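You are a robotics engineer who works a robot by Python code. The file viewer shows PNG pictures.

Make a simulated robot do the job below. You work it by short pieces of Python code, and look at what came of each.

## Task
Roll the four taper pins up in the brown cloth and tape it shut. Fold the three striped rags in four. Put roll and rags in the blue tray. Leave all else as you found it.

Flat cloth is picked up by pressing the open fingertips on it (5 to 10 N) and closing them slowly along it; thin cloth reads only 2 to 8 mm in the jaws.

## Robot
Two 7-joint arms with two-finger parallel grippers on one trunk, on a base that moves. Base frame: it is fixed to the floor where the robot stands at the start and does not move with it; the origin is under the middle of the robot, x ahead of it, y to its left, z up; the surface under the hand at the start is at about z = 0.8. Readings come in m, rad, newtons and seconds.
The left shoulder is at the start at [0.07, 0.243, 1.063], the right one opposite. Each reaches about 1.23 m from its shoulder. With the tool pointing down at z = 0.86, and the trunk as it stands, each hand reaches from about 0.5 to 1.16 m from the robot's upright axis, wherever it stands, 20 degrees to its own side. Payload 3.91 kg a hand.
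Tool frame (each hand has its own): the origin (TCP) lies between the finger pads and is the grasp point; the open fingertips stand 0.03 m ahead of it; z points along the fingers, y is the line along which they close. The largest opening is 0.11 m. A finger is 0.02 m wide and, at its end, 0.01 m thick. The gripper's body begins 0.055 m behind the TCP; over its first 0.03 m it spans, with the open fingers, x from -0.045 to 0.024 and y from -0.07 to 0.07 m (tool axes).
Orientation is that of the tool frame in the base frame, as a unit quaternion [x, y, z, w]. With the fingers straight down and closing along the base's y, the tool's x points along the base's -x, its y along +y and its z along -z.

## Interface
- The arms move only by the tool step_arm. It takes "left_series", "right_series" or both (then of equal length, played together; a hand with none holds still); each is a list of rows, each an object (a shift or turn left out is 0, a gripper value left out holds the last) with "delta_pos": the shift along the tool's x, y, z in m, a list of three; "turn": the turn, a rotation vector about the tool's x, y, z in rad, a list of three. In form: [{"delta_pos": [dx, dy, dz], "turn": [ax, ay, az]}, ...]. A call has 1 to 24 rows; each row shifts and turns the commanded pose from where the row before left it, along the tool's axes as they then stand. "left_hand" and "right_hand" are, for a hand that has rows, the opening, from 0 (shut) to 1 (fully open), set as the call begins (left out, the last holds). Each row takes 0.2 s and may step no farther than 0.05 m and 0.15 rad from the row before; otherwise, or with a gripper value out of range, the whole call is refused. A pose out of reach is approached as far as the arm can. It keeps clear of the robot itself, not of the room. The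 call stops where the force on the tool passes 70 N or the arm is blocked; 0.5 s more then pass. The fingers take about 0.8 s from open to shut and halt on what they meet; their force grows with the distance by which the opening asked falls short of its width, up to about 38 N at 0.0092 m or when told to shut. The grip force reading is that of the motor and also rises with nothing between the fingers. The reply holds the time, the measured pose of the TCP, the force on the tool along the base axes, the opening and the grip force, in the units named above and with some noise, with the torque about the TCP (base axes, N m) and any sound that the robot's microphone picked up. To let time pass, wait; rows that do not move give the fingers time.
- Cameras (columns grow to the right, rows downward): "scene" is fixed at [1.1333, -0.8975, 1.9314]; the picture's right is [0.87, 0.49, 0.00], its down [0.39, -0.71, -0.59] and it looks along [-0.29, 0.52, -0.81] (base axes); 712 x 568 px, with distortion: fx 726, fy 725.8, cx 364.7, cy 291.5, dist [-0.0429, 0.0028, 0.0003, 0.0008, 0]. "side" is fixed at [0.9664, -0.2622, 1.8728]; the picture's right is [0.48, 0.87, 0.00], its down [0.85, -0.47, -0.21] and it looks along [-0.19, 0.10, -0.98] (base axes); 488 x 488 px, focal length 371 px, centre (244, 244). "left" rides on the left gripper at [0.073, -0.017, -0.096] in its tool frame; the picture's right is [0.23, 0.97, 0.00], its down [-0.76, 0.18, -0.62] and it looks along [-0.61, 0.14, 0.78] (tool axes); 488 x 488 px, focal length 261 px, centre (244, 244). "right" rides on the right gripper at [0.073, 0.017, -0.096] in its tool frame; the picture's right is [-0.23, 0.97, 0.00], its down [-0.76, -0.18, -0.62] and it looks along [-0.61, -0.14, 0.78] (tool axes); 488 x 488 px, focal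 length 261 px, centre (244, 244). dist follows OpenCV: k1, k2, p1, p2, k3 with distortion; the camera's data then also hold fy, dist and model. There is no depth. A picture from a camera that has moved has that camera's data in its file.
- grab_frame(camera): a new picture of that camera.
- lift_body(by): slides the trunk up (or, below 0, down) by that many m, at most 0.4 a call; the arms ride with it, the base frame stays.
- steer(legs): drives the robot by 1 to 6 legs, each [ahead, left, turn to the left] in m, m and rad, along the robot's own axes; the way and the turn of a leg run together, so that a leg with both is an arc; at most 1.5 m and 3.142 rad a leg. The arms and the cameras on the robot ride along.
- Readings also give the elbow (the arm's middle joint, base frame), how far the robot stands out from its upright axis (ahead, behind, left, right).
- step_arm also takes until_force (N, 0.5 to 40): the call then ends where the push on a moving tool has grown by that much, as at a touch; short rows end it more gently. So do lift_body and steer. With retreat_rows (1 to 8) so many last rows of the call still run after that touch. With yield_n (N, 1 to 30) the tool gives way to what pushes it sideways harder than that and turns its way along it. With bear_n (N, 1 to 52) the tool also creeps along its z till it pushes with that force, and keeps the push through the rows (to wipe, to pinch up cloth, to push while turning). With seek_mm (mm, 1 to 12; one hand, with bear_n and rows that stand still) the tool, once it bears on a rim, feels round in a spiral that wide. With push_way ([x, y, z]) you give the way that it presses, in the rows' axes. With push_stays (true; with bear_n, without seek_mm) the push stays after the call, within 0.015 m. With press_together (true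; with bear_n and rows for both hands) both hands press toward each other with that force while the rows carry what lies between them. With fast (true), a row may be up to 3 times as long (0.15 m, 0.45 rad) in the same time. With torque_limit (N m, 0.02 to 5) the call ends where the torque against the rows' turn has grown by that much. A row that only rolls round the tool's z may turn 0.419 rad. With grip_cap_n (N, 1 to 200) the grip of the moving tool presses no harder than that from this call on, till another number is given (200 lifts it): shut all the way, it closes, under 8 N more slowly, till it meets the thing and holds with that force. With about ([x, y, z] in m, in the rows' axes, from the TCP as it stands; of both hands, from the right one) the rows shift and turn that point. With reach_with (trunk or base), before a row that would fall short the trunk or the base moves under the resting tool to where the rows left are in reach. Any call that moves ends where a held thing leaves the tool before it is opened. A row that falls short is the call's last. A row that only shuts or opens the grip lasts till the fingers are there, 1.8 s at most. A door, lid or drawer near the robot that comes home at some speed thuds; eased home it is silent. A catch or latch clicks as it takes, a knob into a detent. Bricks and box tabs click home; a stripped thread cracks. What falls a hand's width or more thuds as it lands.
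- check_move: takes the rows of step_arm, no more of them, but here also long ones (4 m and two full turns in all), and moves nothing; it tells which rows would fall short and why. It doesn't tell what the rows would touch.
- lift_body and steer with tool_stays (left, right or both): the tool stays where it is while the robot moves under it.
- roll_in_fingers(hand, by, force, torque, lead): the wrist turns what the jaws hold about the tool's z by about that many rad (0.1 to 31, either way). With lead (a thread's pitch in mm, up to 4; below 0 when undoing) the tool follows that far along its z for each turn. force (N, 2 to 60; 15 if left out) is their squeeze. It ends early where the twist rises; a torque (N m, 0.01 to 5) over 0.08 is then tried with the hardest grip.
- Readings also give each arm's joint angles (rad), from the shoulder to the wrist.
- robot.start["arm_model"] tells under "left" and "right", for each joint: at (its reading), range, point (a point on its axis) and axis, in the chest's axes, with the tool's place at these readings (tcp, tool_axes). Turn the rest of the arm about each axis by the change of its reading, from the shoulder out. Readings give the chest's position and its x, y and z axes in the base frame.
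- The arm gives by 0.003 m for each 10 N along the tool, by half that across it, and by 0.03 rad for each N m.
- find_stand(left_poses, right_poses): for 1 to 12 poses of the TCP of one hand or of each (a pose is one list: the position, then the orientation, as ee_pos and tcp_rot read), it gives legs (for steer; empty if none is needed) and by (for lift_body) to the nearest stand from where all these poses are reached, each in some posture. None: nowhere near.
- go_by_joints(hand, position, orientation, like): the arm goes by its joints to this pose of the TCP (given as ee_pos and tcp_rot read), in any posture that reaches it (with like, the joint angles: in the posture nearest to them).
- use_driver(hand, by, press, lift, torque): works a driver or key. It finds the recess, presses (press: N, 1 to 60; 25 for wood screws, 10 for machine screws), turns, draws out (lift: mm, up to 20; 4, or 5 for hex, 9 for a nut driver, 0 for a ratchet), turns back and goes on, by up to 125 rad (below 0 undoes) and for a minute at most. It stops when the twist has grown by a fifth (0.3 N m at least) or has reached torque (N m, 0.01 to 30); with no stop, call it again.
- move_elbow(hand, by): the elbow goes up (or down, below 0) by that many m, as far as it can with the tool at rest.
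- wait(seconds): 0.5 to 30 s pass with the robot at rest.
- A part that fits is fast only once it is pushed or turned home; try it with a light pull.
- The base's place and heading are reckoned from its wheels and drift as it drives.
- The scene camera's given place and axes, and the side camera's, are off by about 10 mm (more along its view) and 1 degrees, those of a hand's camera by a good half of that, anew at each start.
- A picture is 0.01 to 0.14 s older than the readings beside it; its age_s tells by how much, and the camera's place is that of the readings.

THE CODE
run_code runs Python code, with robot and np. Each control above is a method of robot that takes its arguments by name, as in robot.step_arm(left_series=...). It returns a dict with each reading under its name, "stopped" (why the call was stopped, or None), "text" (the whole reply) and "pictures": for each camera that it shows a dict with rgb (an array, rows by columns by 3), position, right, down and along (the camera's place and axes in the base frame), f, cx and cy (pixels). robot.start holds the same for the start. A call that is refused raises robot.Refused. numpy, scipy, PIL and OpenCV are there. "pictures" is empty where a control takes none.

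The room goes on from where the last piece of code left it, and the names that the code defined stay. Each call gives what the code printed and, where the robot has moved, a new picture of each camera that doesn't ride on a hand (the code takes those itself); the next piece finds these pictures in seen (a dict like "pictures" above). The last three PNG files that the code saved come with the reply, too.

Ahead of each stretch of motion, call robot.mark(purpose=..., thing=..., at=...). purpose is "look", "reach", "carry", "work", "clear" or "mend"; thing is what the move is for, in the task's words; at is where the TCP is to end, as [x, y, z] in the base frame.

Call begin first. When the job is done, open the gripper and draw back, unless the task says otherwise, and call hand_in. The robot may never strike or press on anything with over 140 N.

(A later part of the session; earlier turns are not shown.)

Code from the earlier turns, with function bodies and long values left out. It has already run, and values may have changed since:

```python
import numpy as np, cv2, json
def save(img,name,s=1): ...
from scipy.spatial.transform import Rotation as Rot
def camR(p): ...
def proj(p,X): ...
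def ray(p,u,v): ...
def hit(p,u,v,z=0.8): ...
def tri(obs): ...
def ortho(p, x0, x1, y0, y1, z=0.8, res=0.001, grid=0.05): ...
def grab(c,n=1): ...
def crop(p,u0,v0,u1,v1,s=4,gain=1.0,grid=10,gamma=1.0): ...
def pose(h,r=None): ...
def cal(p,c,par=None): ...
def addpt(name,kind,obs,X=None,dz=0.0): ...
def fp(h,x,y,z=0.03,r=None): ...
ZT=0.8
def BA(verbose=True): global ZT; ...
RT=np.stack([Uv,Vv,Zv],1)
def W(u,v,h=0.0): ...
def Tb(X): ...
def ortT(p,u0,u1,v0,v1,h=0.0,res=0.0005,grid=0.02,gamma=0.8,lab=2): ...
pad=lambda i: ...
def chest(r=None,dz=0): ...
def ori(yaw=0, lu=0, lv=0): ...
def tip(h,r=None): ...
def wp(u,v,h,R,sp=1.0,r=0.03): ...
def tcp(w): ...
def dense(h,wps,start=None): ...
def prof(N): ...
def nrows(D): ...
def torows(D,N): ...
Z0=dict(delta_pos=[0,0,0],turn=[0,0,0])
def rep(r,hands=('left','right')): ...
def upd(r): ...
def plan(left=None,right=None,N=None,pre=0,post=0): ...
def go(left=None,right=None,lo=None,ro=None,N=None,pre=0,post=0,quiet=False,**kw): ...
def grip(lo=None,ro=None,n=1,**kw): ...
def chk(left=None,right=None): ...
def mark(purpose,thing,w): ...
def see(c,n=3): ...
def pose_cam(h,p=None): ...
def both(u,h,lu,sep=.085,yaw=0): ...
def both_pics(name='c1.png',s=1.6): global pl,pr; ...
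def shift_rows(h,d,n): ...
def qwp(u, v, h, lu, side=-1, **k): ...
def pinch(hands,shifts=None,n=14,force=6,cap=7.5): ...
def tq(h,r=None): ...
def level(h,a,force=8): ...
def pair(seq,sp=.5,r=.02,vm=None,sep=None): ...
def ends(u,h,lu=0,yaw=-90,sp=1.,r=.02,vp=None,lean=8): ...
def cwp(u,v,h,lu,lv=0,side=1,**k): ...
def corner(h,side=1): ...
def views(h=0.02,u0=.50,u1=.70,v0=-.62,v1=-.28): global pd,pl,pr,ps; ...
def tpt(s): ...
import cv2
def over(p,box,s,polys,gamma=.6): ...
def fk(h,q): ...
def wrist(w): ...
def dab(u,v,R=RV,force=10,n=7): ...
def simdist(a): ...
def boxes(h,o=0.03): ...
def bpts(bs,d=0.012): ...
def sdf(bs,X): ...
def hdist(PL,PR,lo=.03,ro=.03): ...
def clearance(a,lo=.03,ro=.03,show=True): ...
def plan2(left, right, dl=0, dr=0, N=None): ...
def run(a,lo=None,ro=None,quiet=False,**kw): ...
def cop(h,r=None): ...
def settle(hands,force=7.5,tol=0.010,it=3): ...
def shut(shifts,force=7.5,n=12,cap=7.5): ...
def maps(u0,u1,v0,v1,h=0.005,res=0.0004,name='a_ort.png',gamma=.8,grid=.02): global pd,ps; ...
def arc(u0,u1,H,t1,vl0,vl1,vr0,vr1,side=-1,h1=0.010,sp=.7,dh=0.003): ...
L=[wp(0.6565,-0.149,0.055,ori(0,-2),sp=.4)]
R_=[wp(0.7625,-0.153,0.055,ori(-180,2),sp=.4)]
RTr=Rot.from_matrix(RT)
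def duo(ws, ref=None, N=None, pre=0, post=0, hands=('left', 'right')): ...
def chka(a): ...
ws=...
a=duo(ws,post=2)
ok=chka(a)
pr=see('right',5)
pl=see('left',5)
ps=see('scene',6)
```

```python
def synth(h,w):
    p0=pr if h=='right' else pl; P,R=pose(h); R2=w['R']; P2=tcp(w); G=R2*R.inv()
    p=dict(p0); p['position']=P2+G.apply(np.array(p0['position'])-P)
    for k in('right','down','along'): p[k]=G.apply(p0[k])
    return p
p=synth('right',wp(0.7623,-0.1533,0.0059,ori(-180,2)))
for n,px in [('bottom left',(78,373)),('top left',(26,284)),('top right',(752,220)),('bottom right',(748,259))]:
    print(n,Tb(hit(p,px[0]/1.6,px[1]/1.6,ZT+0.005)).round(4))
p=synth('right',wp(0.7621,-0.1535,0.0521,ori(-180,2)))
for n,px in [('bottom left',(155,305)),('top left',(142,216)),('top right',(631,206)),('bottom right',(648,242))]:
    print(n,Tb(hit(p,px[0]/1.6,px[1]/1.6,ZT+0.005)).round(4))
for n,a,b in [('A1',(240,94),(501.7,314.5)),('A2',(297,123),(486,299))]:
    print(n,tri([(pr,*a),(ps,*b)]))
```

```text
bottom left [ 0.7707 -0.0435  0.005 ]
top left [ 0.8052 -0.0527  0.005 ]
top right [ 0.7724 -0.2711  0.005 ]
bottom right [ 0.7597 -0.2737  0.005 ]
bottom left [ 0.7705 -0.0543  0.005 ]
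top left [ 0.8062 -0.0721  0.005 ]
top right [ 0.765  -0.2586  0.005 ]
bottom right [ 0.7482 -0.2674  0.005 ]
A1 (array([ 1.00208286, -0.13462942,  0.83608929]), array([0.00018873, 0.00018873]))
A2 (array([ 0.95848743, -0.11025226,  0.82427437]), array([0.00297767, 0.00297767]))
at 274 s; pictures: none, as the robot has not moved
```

```python
def T3(obs):
    X,res=tri(obs); return Tb(X).round(4),res.round(4)
print('A1',T3([(pr,240,94),(ps,501.7,314.5)]))
print('A2',T3([(pr,297,123),(ps,486,299),(pl,171,229)]), T3([(pr,297,123),(pl,171,229)]))
print('wall cone tip',T3([(pl,222,80),(ps,531,282)]))
print('robot cone tip',T3([(pl,140,42),(pr,341,230)]),T3([(pl,140,42),(ps,476,257)]))
print('small corner on bench?',Tb(hit(pr,338,218,ZT+0.005)).round(3))
pd=see('side',6)
save(np.hstack([crop(pd,285,250,365,330,s=11,gamma=.7)]),'a_scene.png',1)
im=pr['rgb'].astype(float); g=im.mean(2)
c=crop(pr,215,85,305,200,s=10,gamma=1.0,grid=False) if False else None
sub=pr['rgb'][85:200,215:305].astype(float); sub=(sub-np.percentile(sub,1))/(np.percentile(sub,99.5)-np.percentile(sub,1)); sub=(np.clip(sub,0,1)*255).astype(np.uint8)
s2=pr['rgb'][190:305,265:355].astype(float); s2=(s2-np.percentile(s2,1))/(np.percentile(s2,99.5)-np.percentile(s2,1)); s2=(np.clip(s2,0,1)*255).astype(np.uint8)
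save(np.hstack([cv2.resize(sub,None,fx=9,fy=9,interpolation=cv2.INTER_CUBIC),cv2.resize(s2,None,fx=9,fy=9,interpolation=cv2.INTER_CUBIC)]),'a_hands.png',1)
```

```text
A1 (array([ 0.9467, -0.3549,  0.0392]), array([0.0002, 0.0002]))
A2 (array([ 0.9081, -0.3246,  0.0333]), array([0.002 , 0.0044, 0.0025])) (array([ 0.9058, -0.3245,  0.034 ]), array([0.0003, 0.0003]))
wall cone tip (array([ 0.9747, -0.1931, -0.0595]), array([0.0197, 0.0197]))
robot cone tip (array([ 0.8731, -0.1733, -0.0083]), array([0.0041, 0.0041])) (array([ 0.8745, -0.1762, -0.0344]), array([0.0012, 0.0012]))
small corner on bench? [ 0.873 -0.202  0.005]
at 274 s; pictures: a_scene.png, a_hands.png
```

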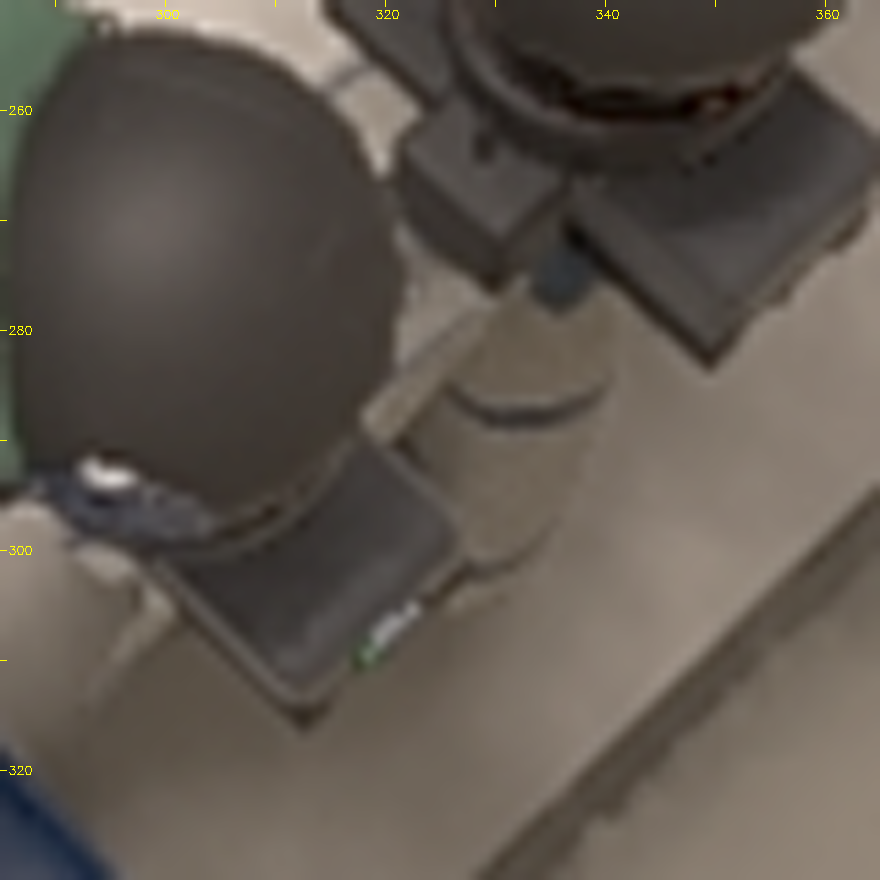

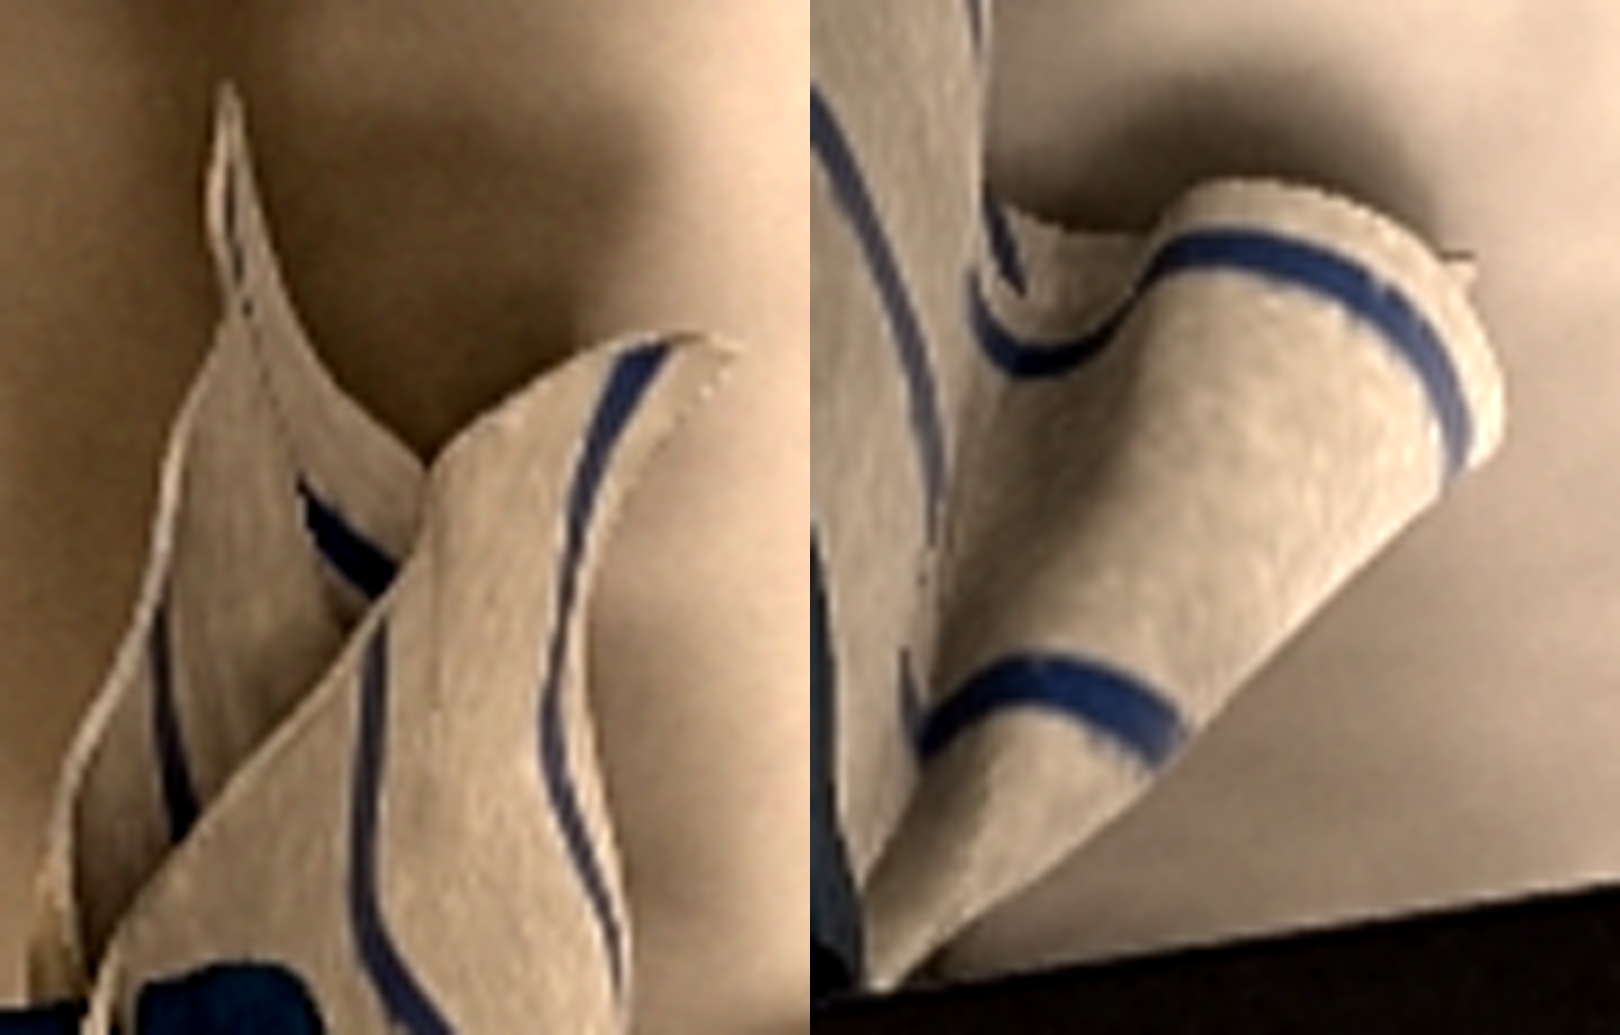

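```python
Pl,Rl=pose('left'); Pr,Rr=pose('right')
L=[wp(0.925,-0.19,0.185,ori(-88,-14,3),sp=.5,r=.02),wp(0.74,-0.03,0.19,ori(-45,-6)),wp(0.52,0.03,0.13,ori(0))]
R_=[wp(0.92,-0.325,0.26,ori(-262,-10),sp=.6),wp(0.78,-0.27,0.355,ori(-225,-4),sp=.7),wp(0.53,-0.16,0.35,ori(-180),sp=.6)]
a=plan2(L,R_,0,0); D=clearance(a,.02,.003); ok=chka(a)
if ok and D.min()>0.012:
    mark('mend','white striped rag: lower layer slipped, hang it out again',R_[-1])
    grip(lo=0.025)
    r=run(a)
    r=upd(robot.wait(seconds=1.0))
    both_pics('a_hands.png'); ps=see('scene');pd=see('side')
    save(np.hstack([crop(ps,230,40,430,260,s=4.5,gamma=.7),crop(pd,170,80,330,256,s=990/176,gamma=.7)[:990]]),'a_scene.png',1)
```

```text
hand gap mm [25 34 43 61 77 84 89 91 91 86 80 75 69 65 64 67 72 75 78 80 81] | body low [0.215 0.229] max u [0.982 0.98 ]
21 rows: every row is in reach
t=274.5 stop=None
  left tip=[ 0.9376 -0.2169  0.1508] open=0.0251 grip=0.1 F=[-0.1  1.2 -0.2]
  left joints allow a turn about the tool's z of: [2.618, -2.618]
t=280.0 stop=None
  left tip=[0.5198 0.031  0.1302] open=0.0251 grip=0.1 F=[ 0.4  0.8 -0.6]
  right tip=[ 0.5308 -0.1558  0.3494] open=0.0024 grip=22.0 F=[-0.7 -1.   0. ]
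  left joints allow a turn about the tool's z of: [4.712, -1.222] | right joints allow a turn about the tool's z of: [2.269, -4.363]
at 282 s; pictures: scene, side, a_hands.png, a_scene.png
```

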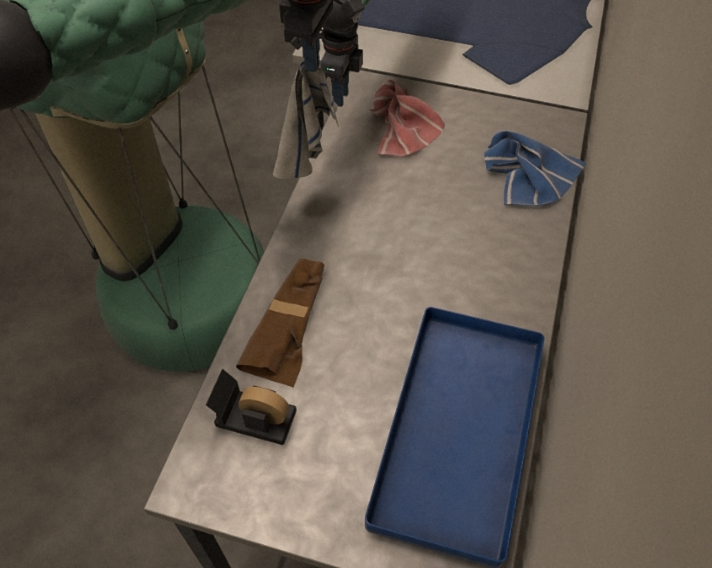

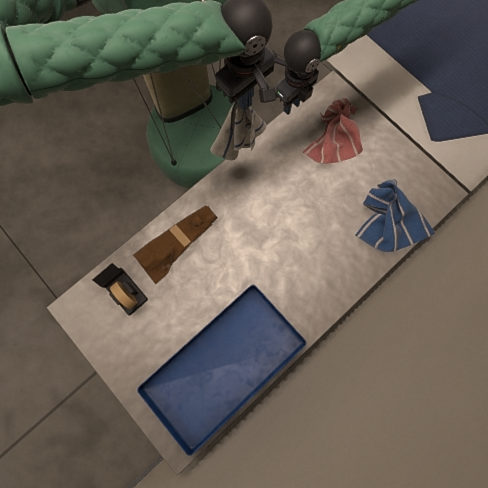

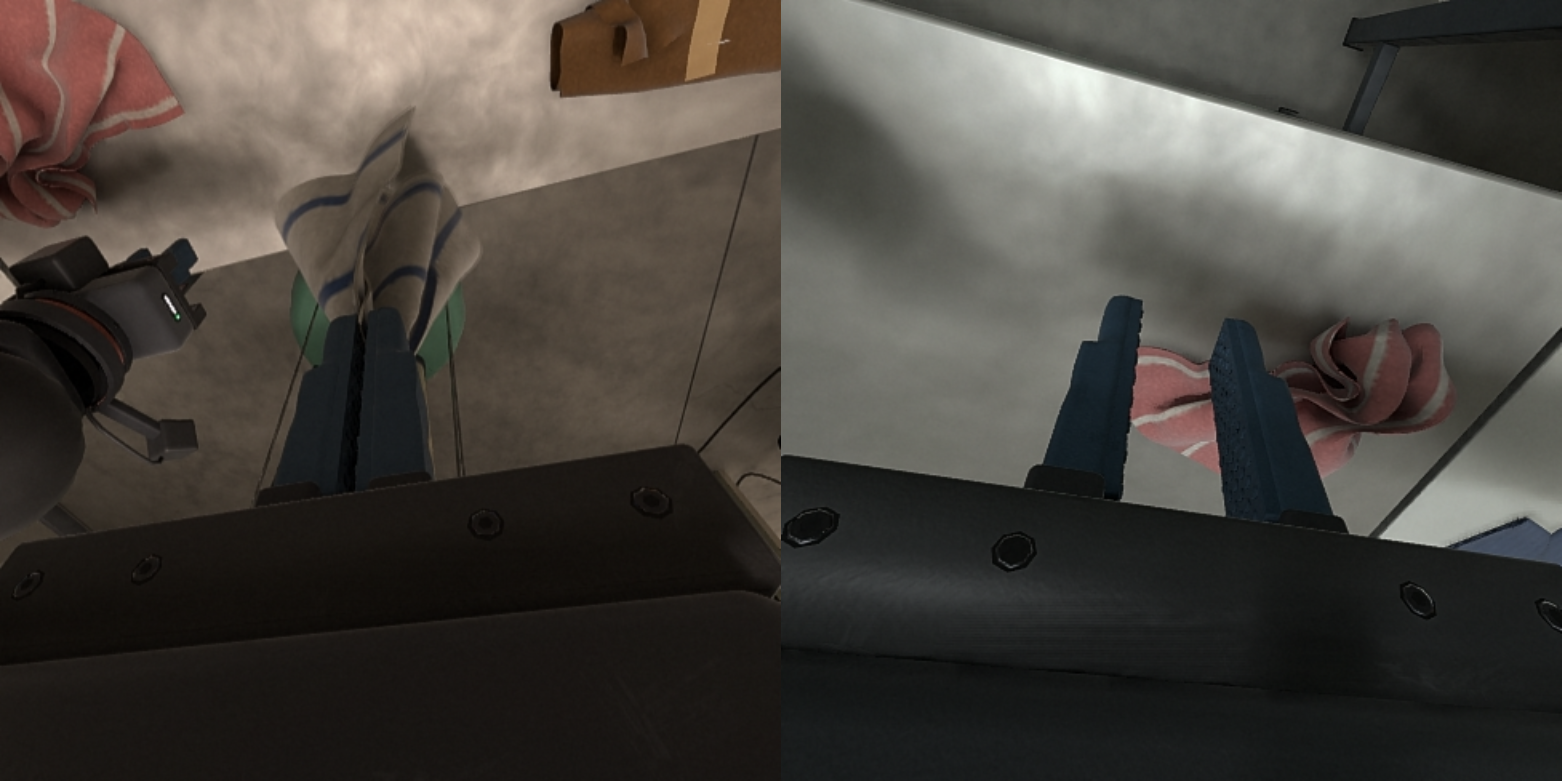

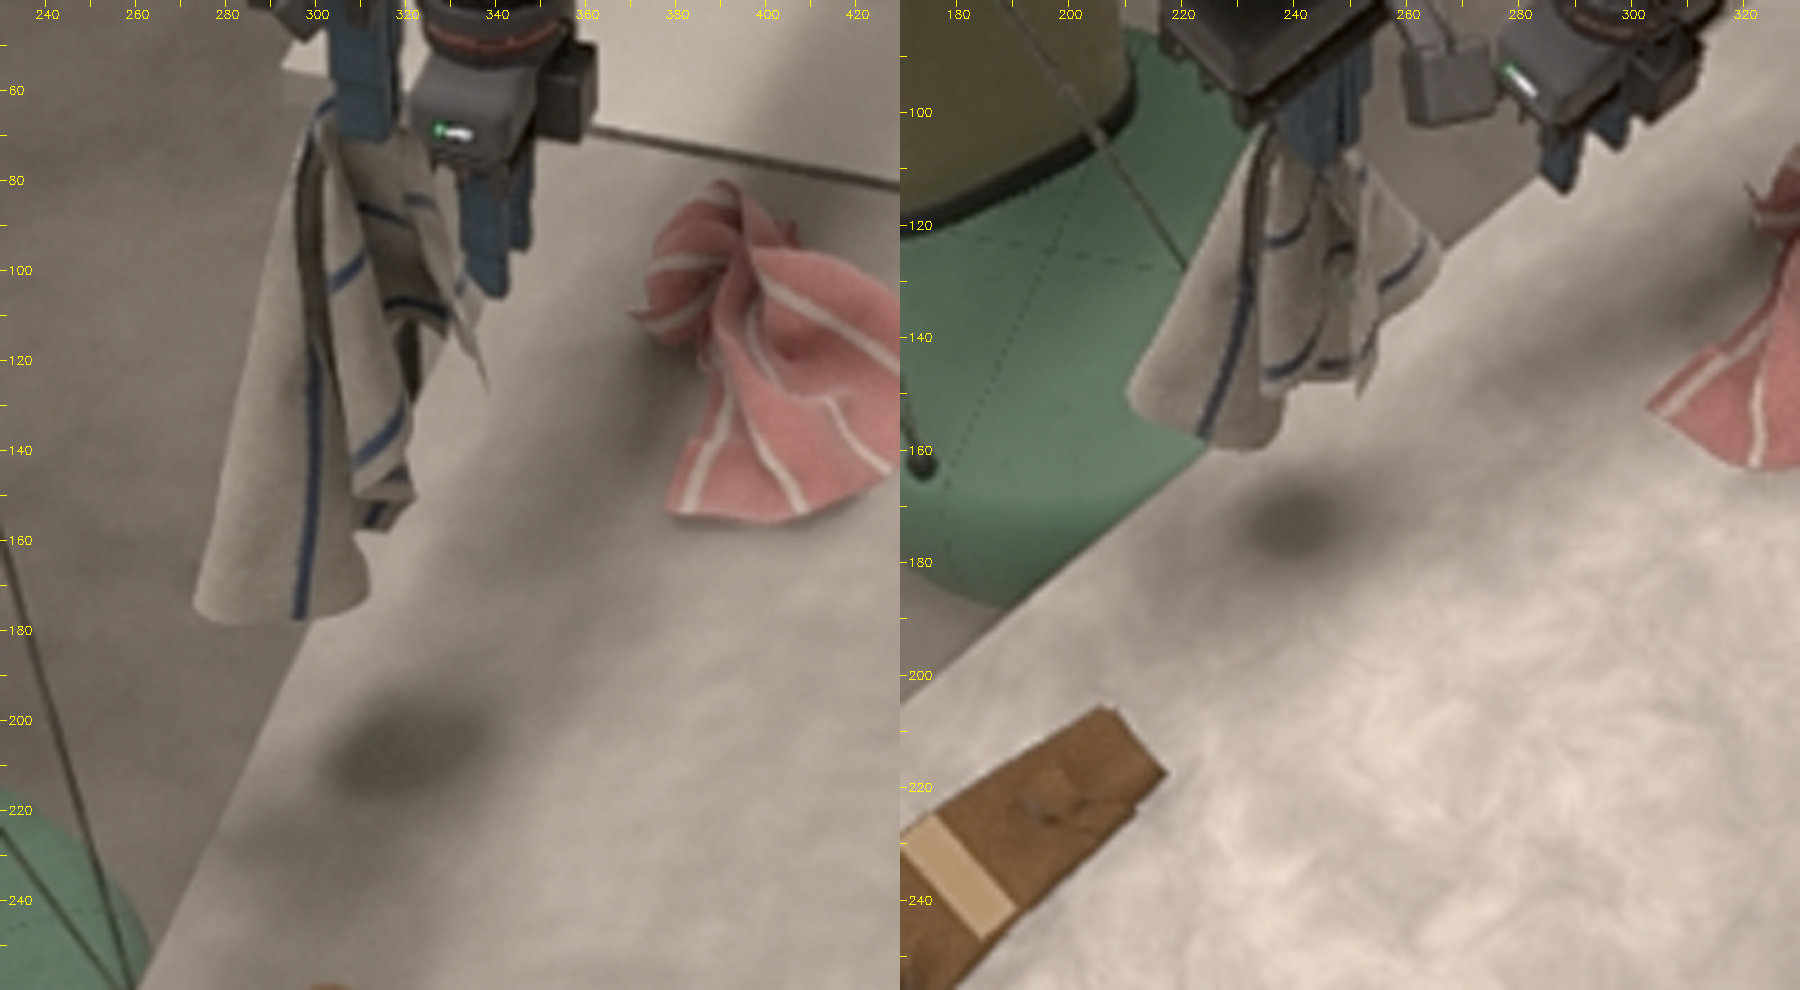

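```python
print('stripe end',T3([(ps,296.5,177),(pd,224,157.5)]))
print('cone robot side',T3([(ps,273,174),(pd,210,150)]))
print('cone wall side',T3([(ps,312,172),(pd,237,157)]))
print('corner A',T3([(ps,338,127),(pd,251.5,151),(pr,414/1.6,107/1.6)]))
save(np.hstack([crop(pr,150,40,330,280,s=4,gamma=.55)]),'a_hands.png',1)
```

```text
stripe end (array([ 0.5046, -0.2108,  0.1258]), array([0.0002, 0.0002]))
cone robot side (array([ 0.4653, -0.228 ,  0.1382]), array([0.0015, 0.0015]))
cone wall side (array([ 0.5248, -0.1802,  0.1161]), array([0.0009, 0.0009]))
corner A (array([ 0.5841, -0.185 ,  0.2506]), array([0.0003, 0.0017, 0.0018]))
at 282 s; pictures: a_hands.png
```

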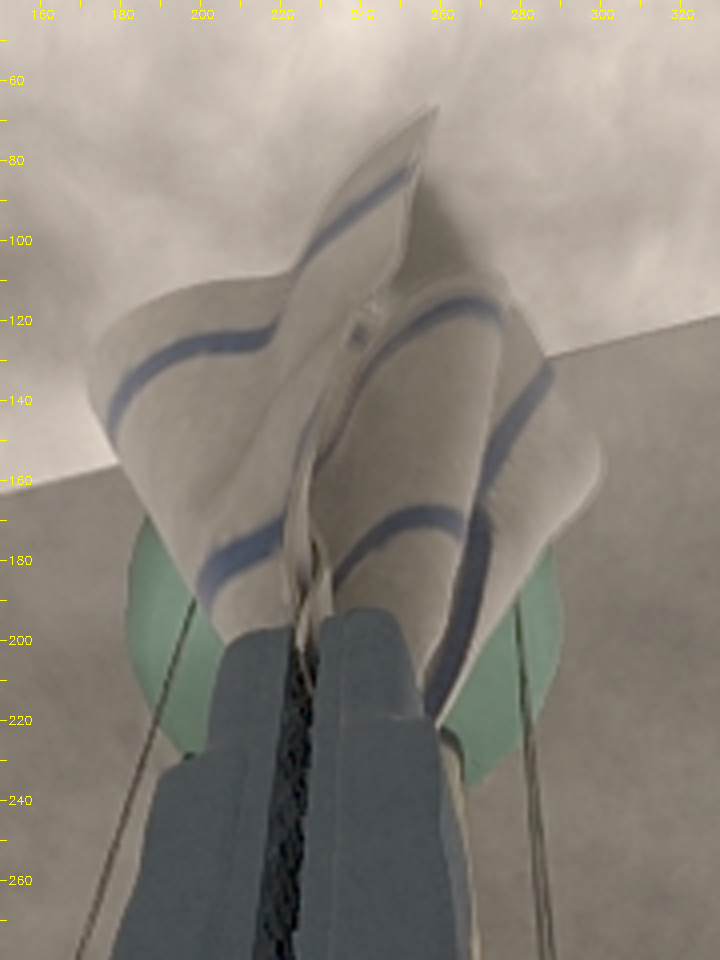

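```python
R_=[wp(0.555,-0.18,0.30,ori(-280),sp=.6,r=.02),wp(0.68,-0.17,0.165,ori(-270),sp=.6),wp(0.80,-0.155,0.04,ori(-200),sp=.6)]
a=plan(None,R_); D=clearance(a,.025,.003); ok=chka(a)
if ok and D.min()>0.012:
    mark('mend','white striped rag: draw it out on the bench',R_[-1])
    r=run(a)
    maps(0.46,0.86,-0.34,0.04,h=0.012)
    both_pics('a_hands.png')
```

```text
hand gap mm [ 75  71  68  67  68  71  76  84  95 106 113 113 106 108 108  97  91  89
  94 101 113 126 140 156 171 186 199 210 214] | body low [0.215 0.125] max u [0.566 0.9  ]
29 rows: every row is in reach
t=289.3 stop=None
  right tip=[ 0.8    -0.1557  0.0397] open=0.0024 grip=21.0 F=[-0.4 -0.5  0.2]
  right joints allow a turn about the tool's z of: [1.92, -4.189]
at 289 s; pictures: scene, side, a_ort.png, a_hands.png
```

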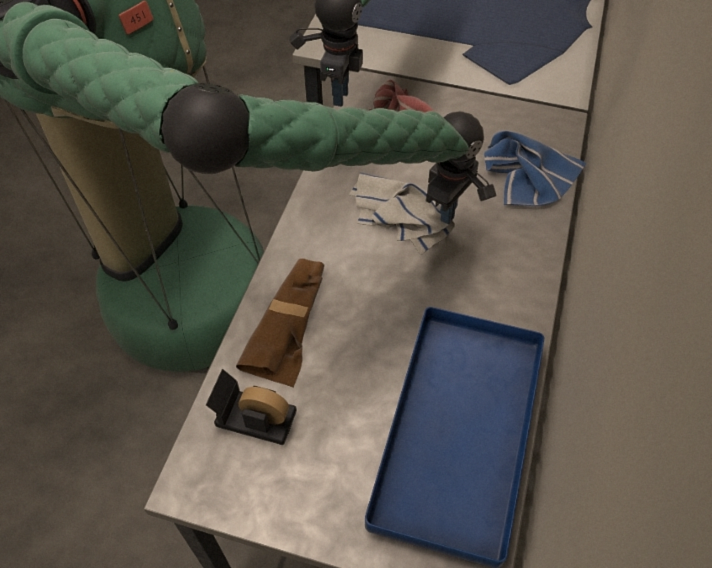

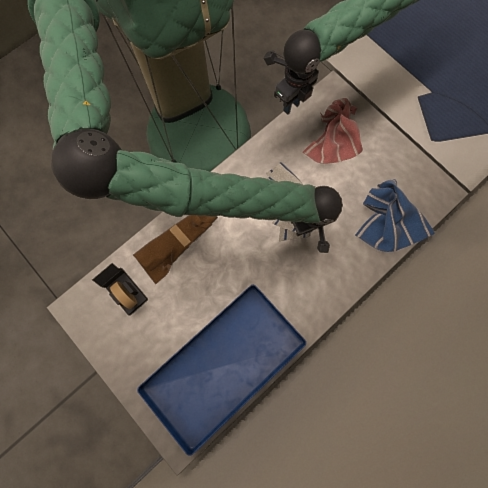

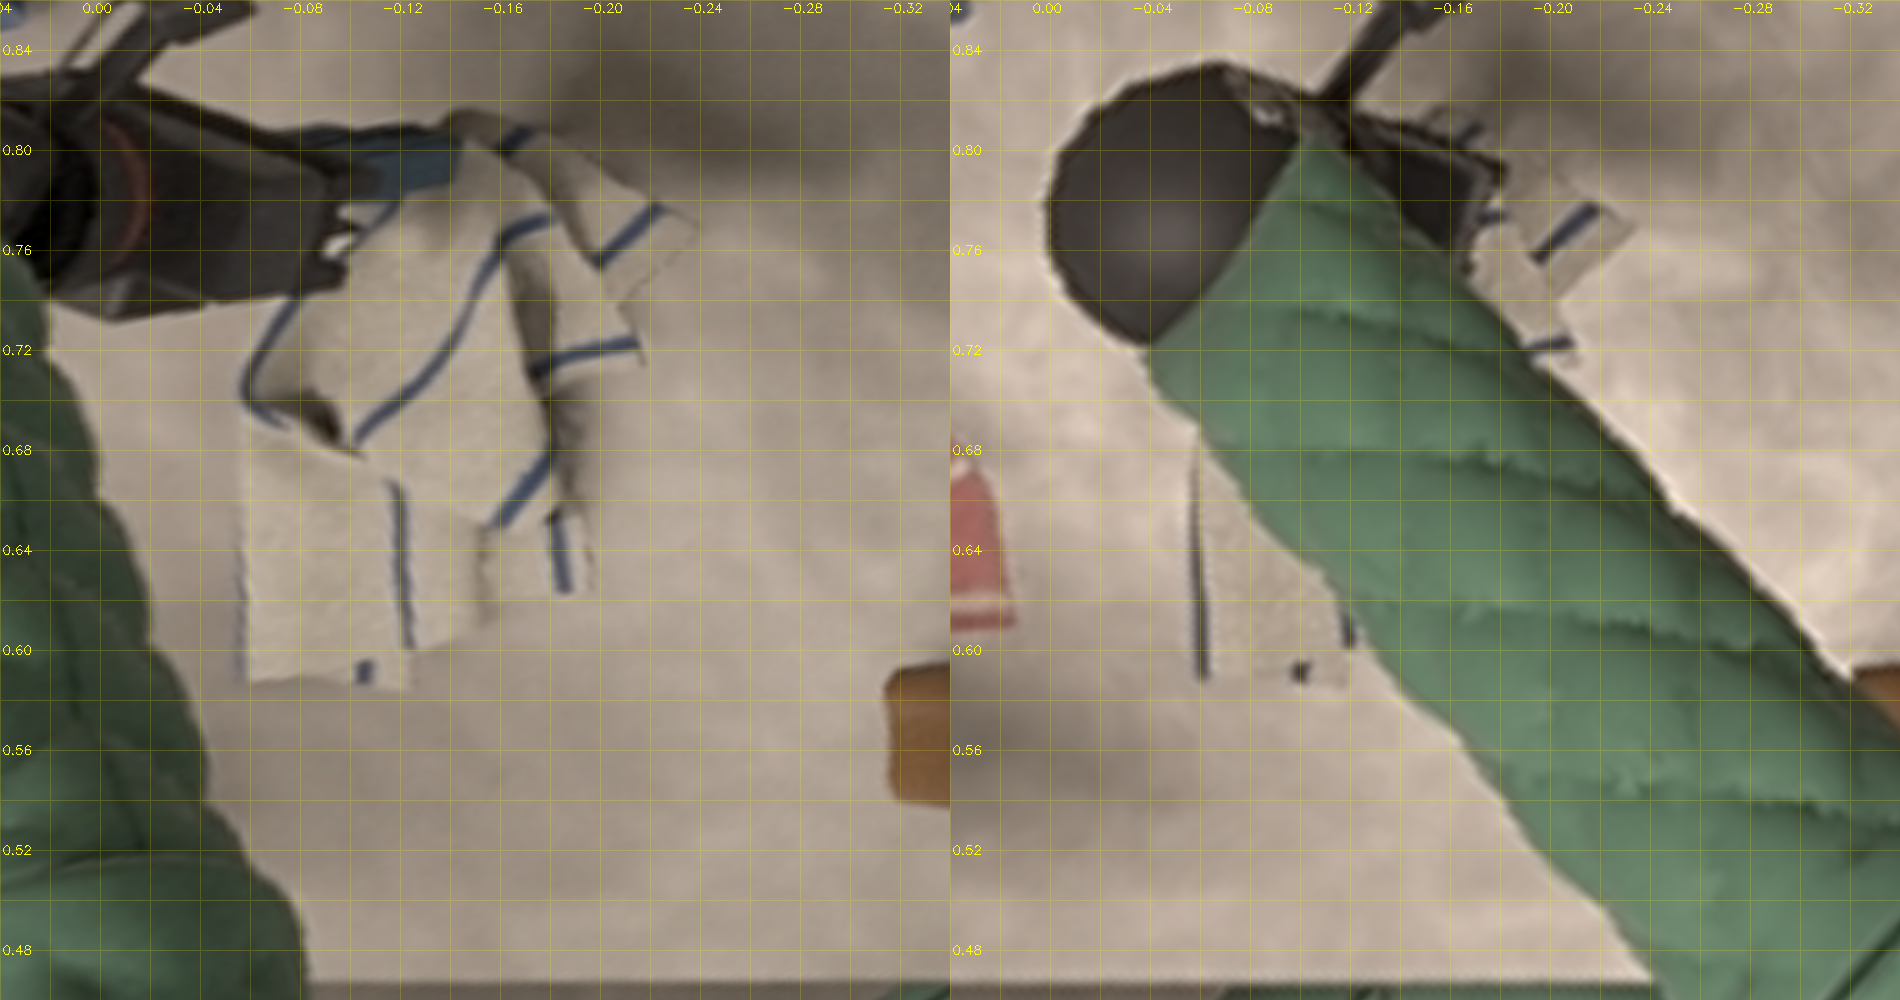

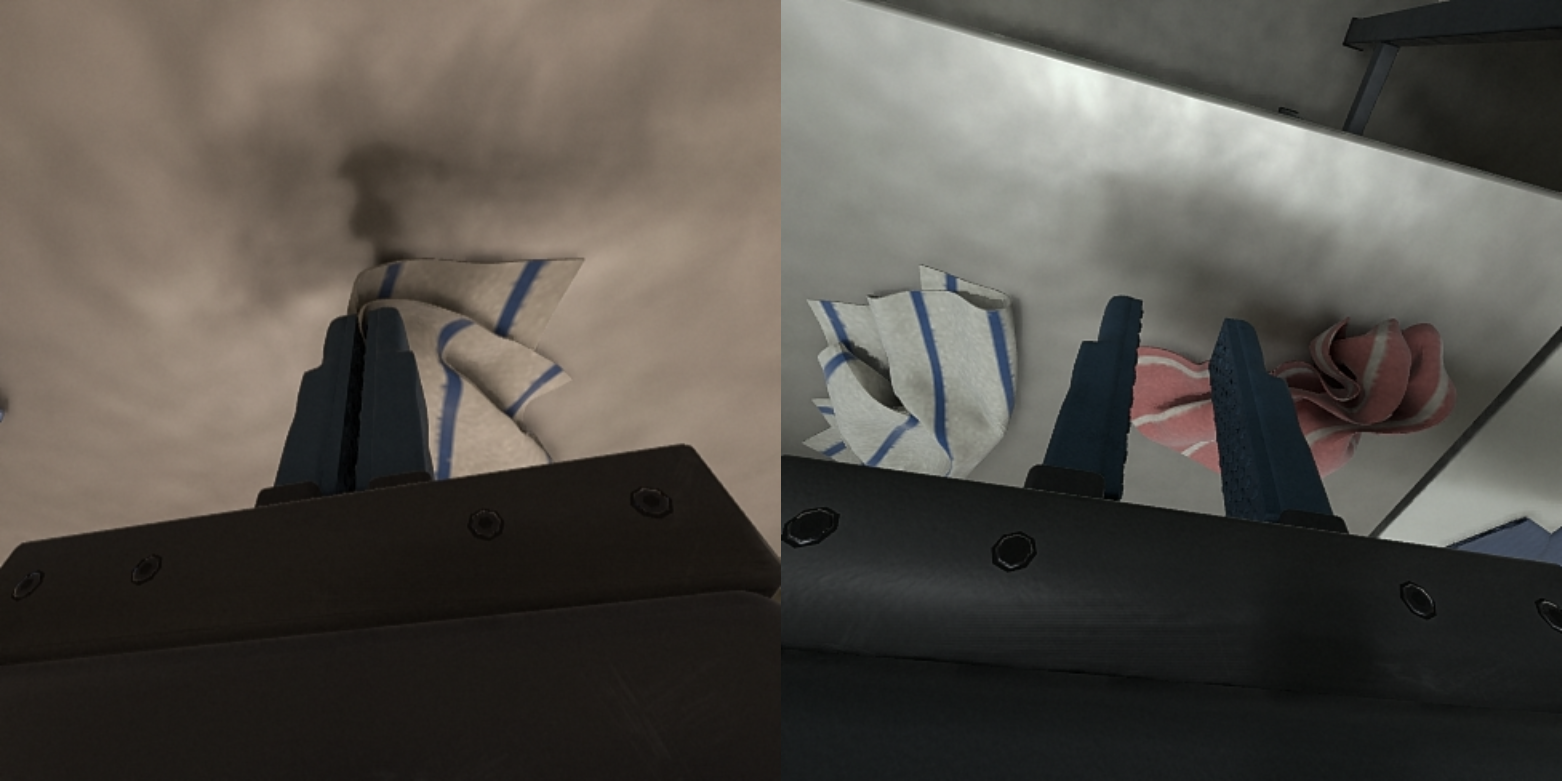

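```python
L=[wp(0.585,-0.085,0.085,ori(8)),wp(0.600,-0.114,0.045,ori(12),sp=.6)]
a=plan(L,None); D=clearance(a,.04,.003)
mark('mend','white striped rag: middle of the opposite edge',L[-1])
r=run(a,lo=0.04)
pl=see('left'); ps=see('scene')
A=ortT(pl,0.55,0.72,-0.23,-0.02,h=0.008,res=0.0002,grid=0.01,gamma=.8)
save(np.hstack([A,crop(pl,100,60,340,260,s=850/200,gamma=.7)[:850]]),'a_ort.png',1)
```

```text
hand gap mm [195 160 126 101  88  82] | body low [0.13  0.124] max u [0.659 0.899]
t=291.1 stop=None
  left tip=[ 0.6008 -0.1138  0.0439] open=0.0402 grip=0.1 F=[0.1 0.7 0. ]
  left joints allow a turn about the tool's z of: [4.887, -1.047]
at 291 s; pictures: scene, side
```

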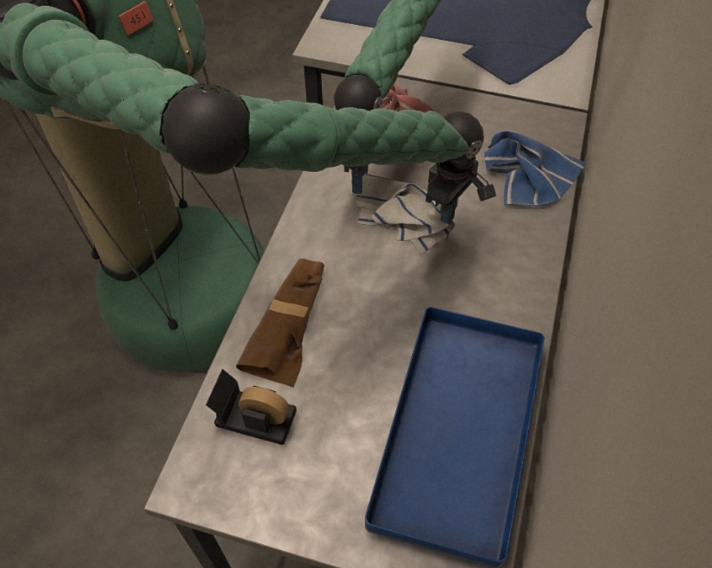

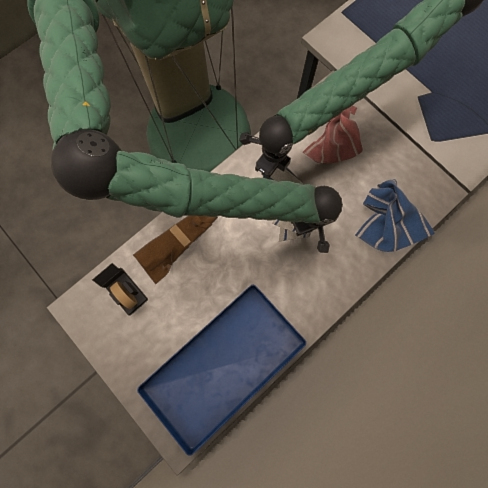

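```python
save(A,'a_ort.png',0.85)
save(crop(pl,100,60,340,260,s=4,gamma=.7),'a_hands.png',1)
import os; print(os.getcwd(),[(f,os.path.getsize(f)) for f in os.listdir('.') if f.startswith('a_')])
```

```text
/workdir/runs/start0 [('a_hands.png', 439867), ('a_tape.png', 729529), ('a_ort.png', 531592), ('a_scene.png', 1063932), ('a_hands0.png', 978712), ('a_side.png', 714568)]
at 291 s; pictures: a_ort.png, a_hands.png
```

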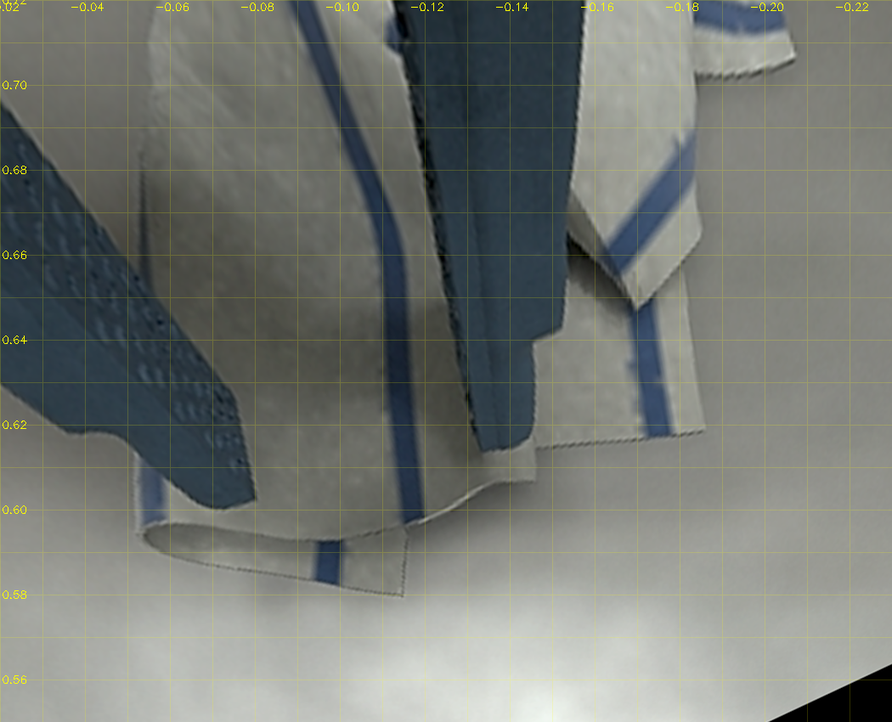

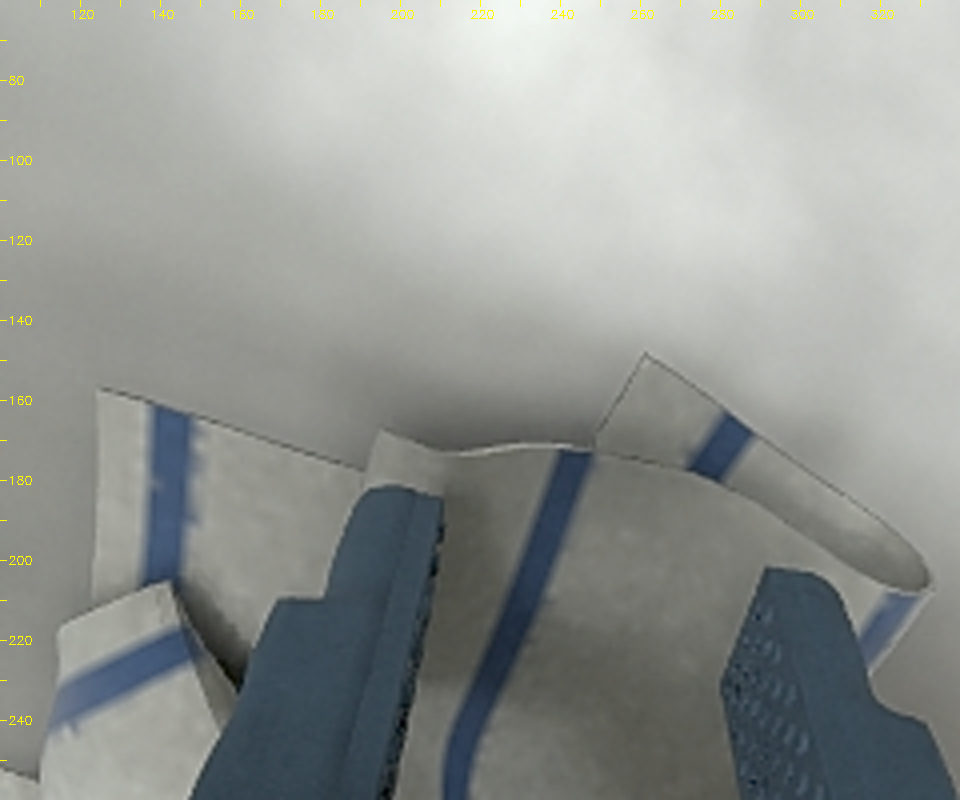

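```python
L=[wp(0.603,-0.110,0.02,ori(12,0,0.2),sp=.4),wp(0.603,-0.110,0.0065,ori(12,0,0.2),sp=.25)]
r=go(left=L)
mark('mend','white striped rag: pinch the middle of the edge',L[-1])
ok=settle(['left'],tol=0.012)
if ok: shut({'left':[0,0,0]})
pl=see('left'); save(crop(pl,100,60,380,280,s=3.5,gamma=.7),'a_hands.png',1)
```

```text
t=292.3 stop=None
  left tip=[ 0.6025 -0.11    0.0067] open=0.0402 grip=0.0 F=[-0.1  0.8  0.8]
  left joints allow a turn about the tool's z of: [4.887, -1.047]
{'left': (np.float64(-0.0202), np.float64(-0.0017), np.float64(7.5), np.float64(0.0057))}
{'left': (np.float64(-0.0198), np.float64(0.0012), np.float64(5.6), np.float64(0.0058))}
{'left': (np.float64(-0.0068), np.float64(-0.0048), np.float64(5.6), np.float64(0.0059))}
t=299.4 stop=None
  left tip=[ 0.6033 -0.1108  0.0057] open=0.0027 grip=10.3 F=[-0.8  0.5  7.8]
  left joints allow a turn about the tool's z of: [4.887, -1.047]
at 299 s; pictures: scene, side, a_hands.png
```

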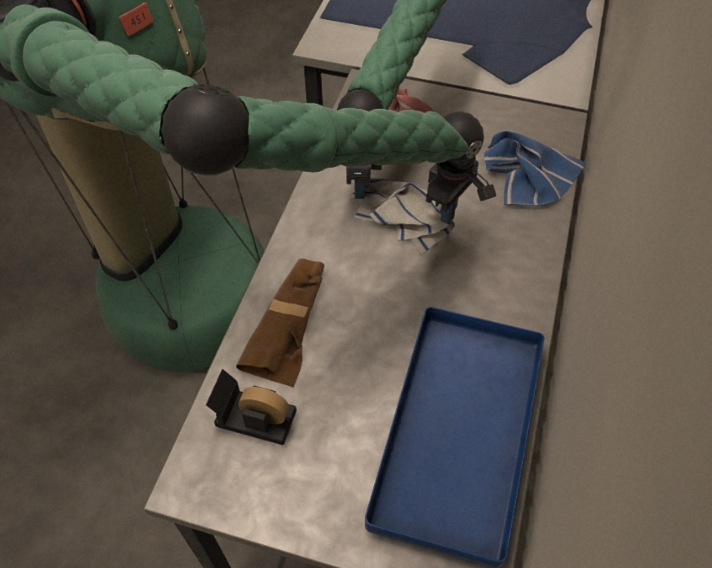

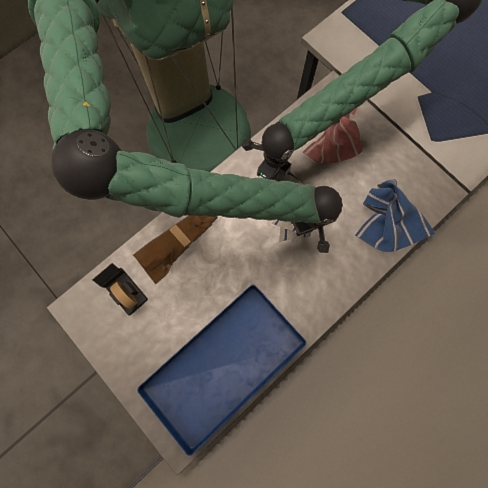

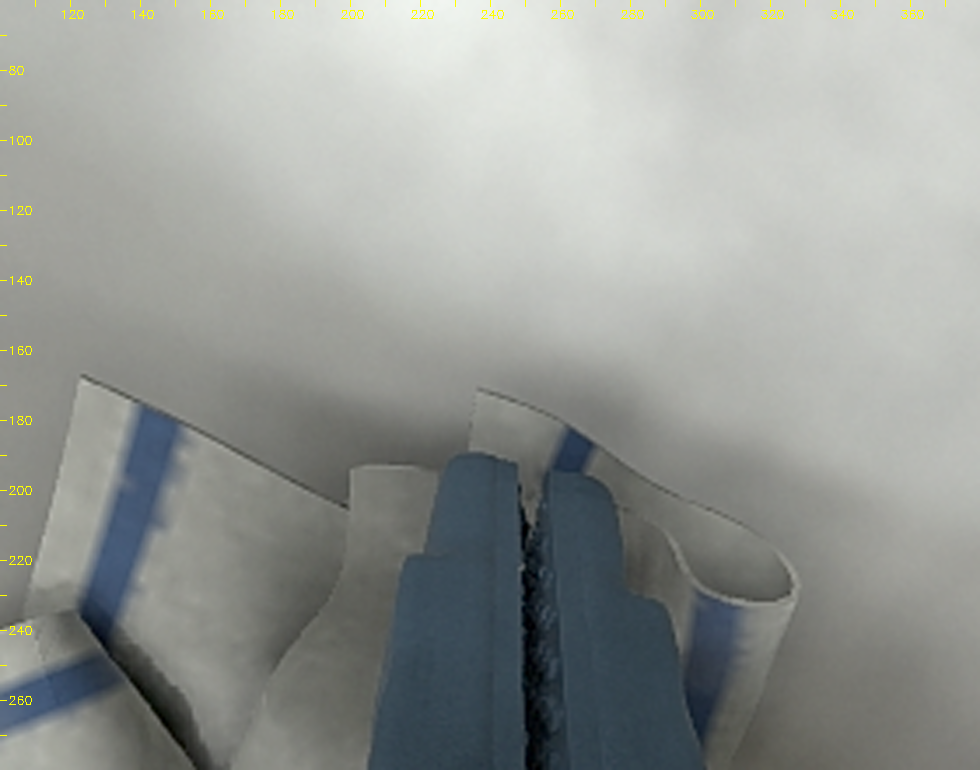

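```python
L=[wp(0.595,-0.125,0.11,ori(10),sp=.6),wp(0.52,-0.21,0.19,ori(3),sp=.6),wp(0.449,-0.29,0.175,ori(0),sp=.5)]
R_=[wp(0.795,-0.16,0.125,ori(-195),sp=.6),wp(0.748,-0.22,0.19,ori(-184),sp=.6),wp(0.692,-0.29,0.175,ori(-180),sp=.5)]
a=plan(L,R_,pre=1,post=3); D=clearance(a,.003,.003); ok=chka(a); sd=simdist(a); print(np.linalg.norm(sd[:,:3]-sd[:,3:],axis=1).round(3))
if ok:
    mark('work','white striped rag: first fold, hang it over its middle line',L[-1])
    r=run(a,lo=0,ro=0,grip_cap_n=25)
    both_pics('a_hands.png'); ps=see('scene');pd=see('side')
    save(np.hstack([crop(ps,210,120,410,300,s=4.5,gamma=.7),crop(pd,130,120,290,280,s=810/160,gamma=.7)[:810]]),'a_scene.png',1)
```

```text
hand gap mm [ 80  81  82  84  86  91  99 107 115 121 128 132 137 142 147 149 149 149
 149] | body low [0.089 0.124] max u [0.662 0.899]
19 rows: every row is in reach
[0.205 0.204 0.204 0.204 0.204 0.206 0.211 0.215 0.219 0.222 0.226 0.23
 0.234 0.237 0.241 0.243 0.243 0.243 0.243]
t=304.2 stop=None
  left tip=[ 0.4475 -0.2884  0.1719] open=0.0024 grip=22.4 F=[ 0.4  0.6 -0.4]
  right tip=[ 0.6939 -0.2904  0.1761] open=0.0024 grip=21.4 F=[-1.2 -0.6  0. ]
  left joints allow a turn about the tool's z of: [5.061, -0.873] | right joints allow a turn about the tool's z of: [2.269, -3.84]
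at 305 s; pictures: scene, side, a_hands.png, a_scene.png
```

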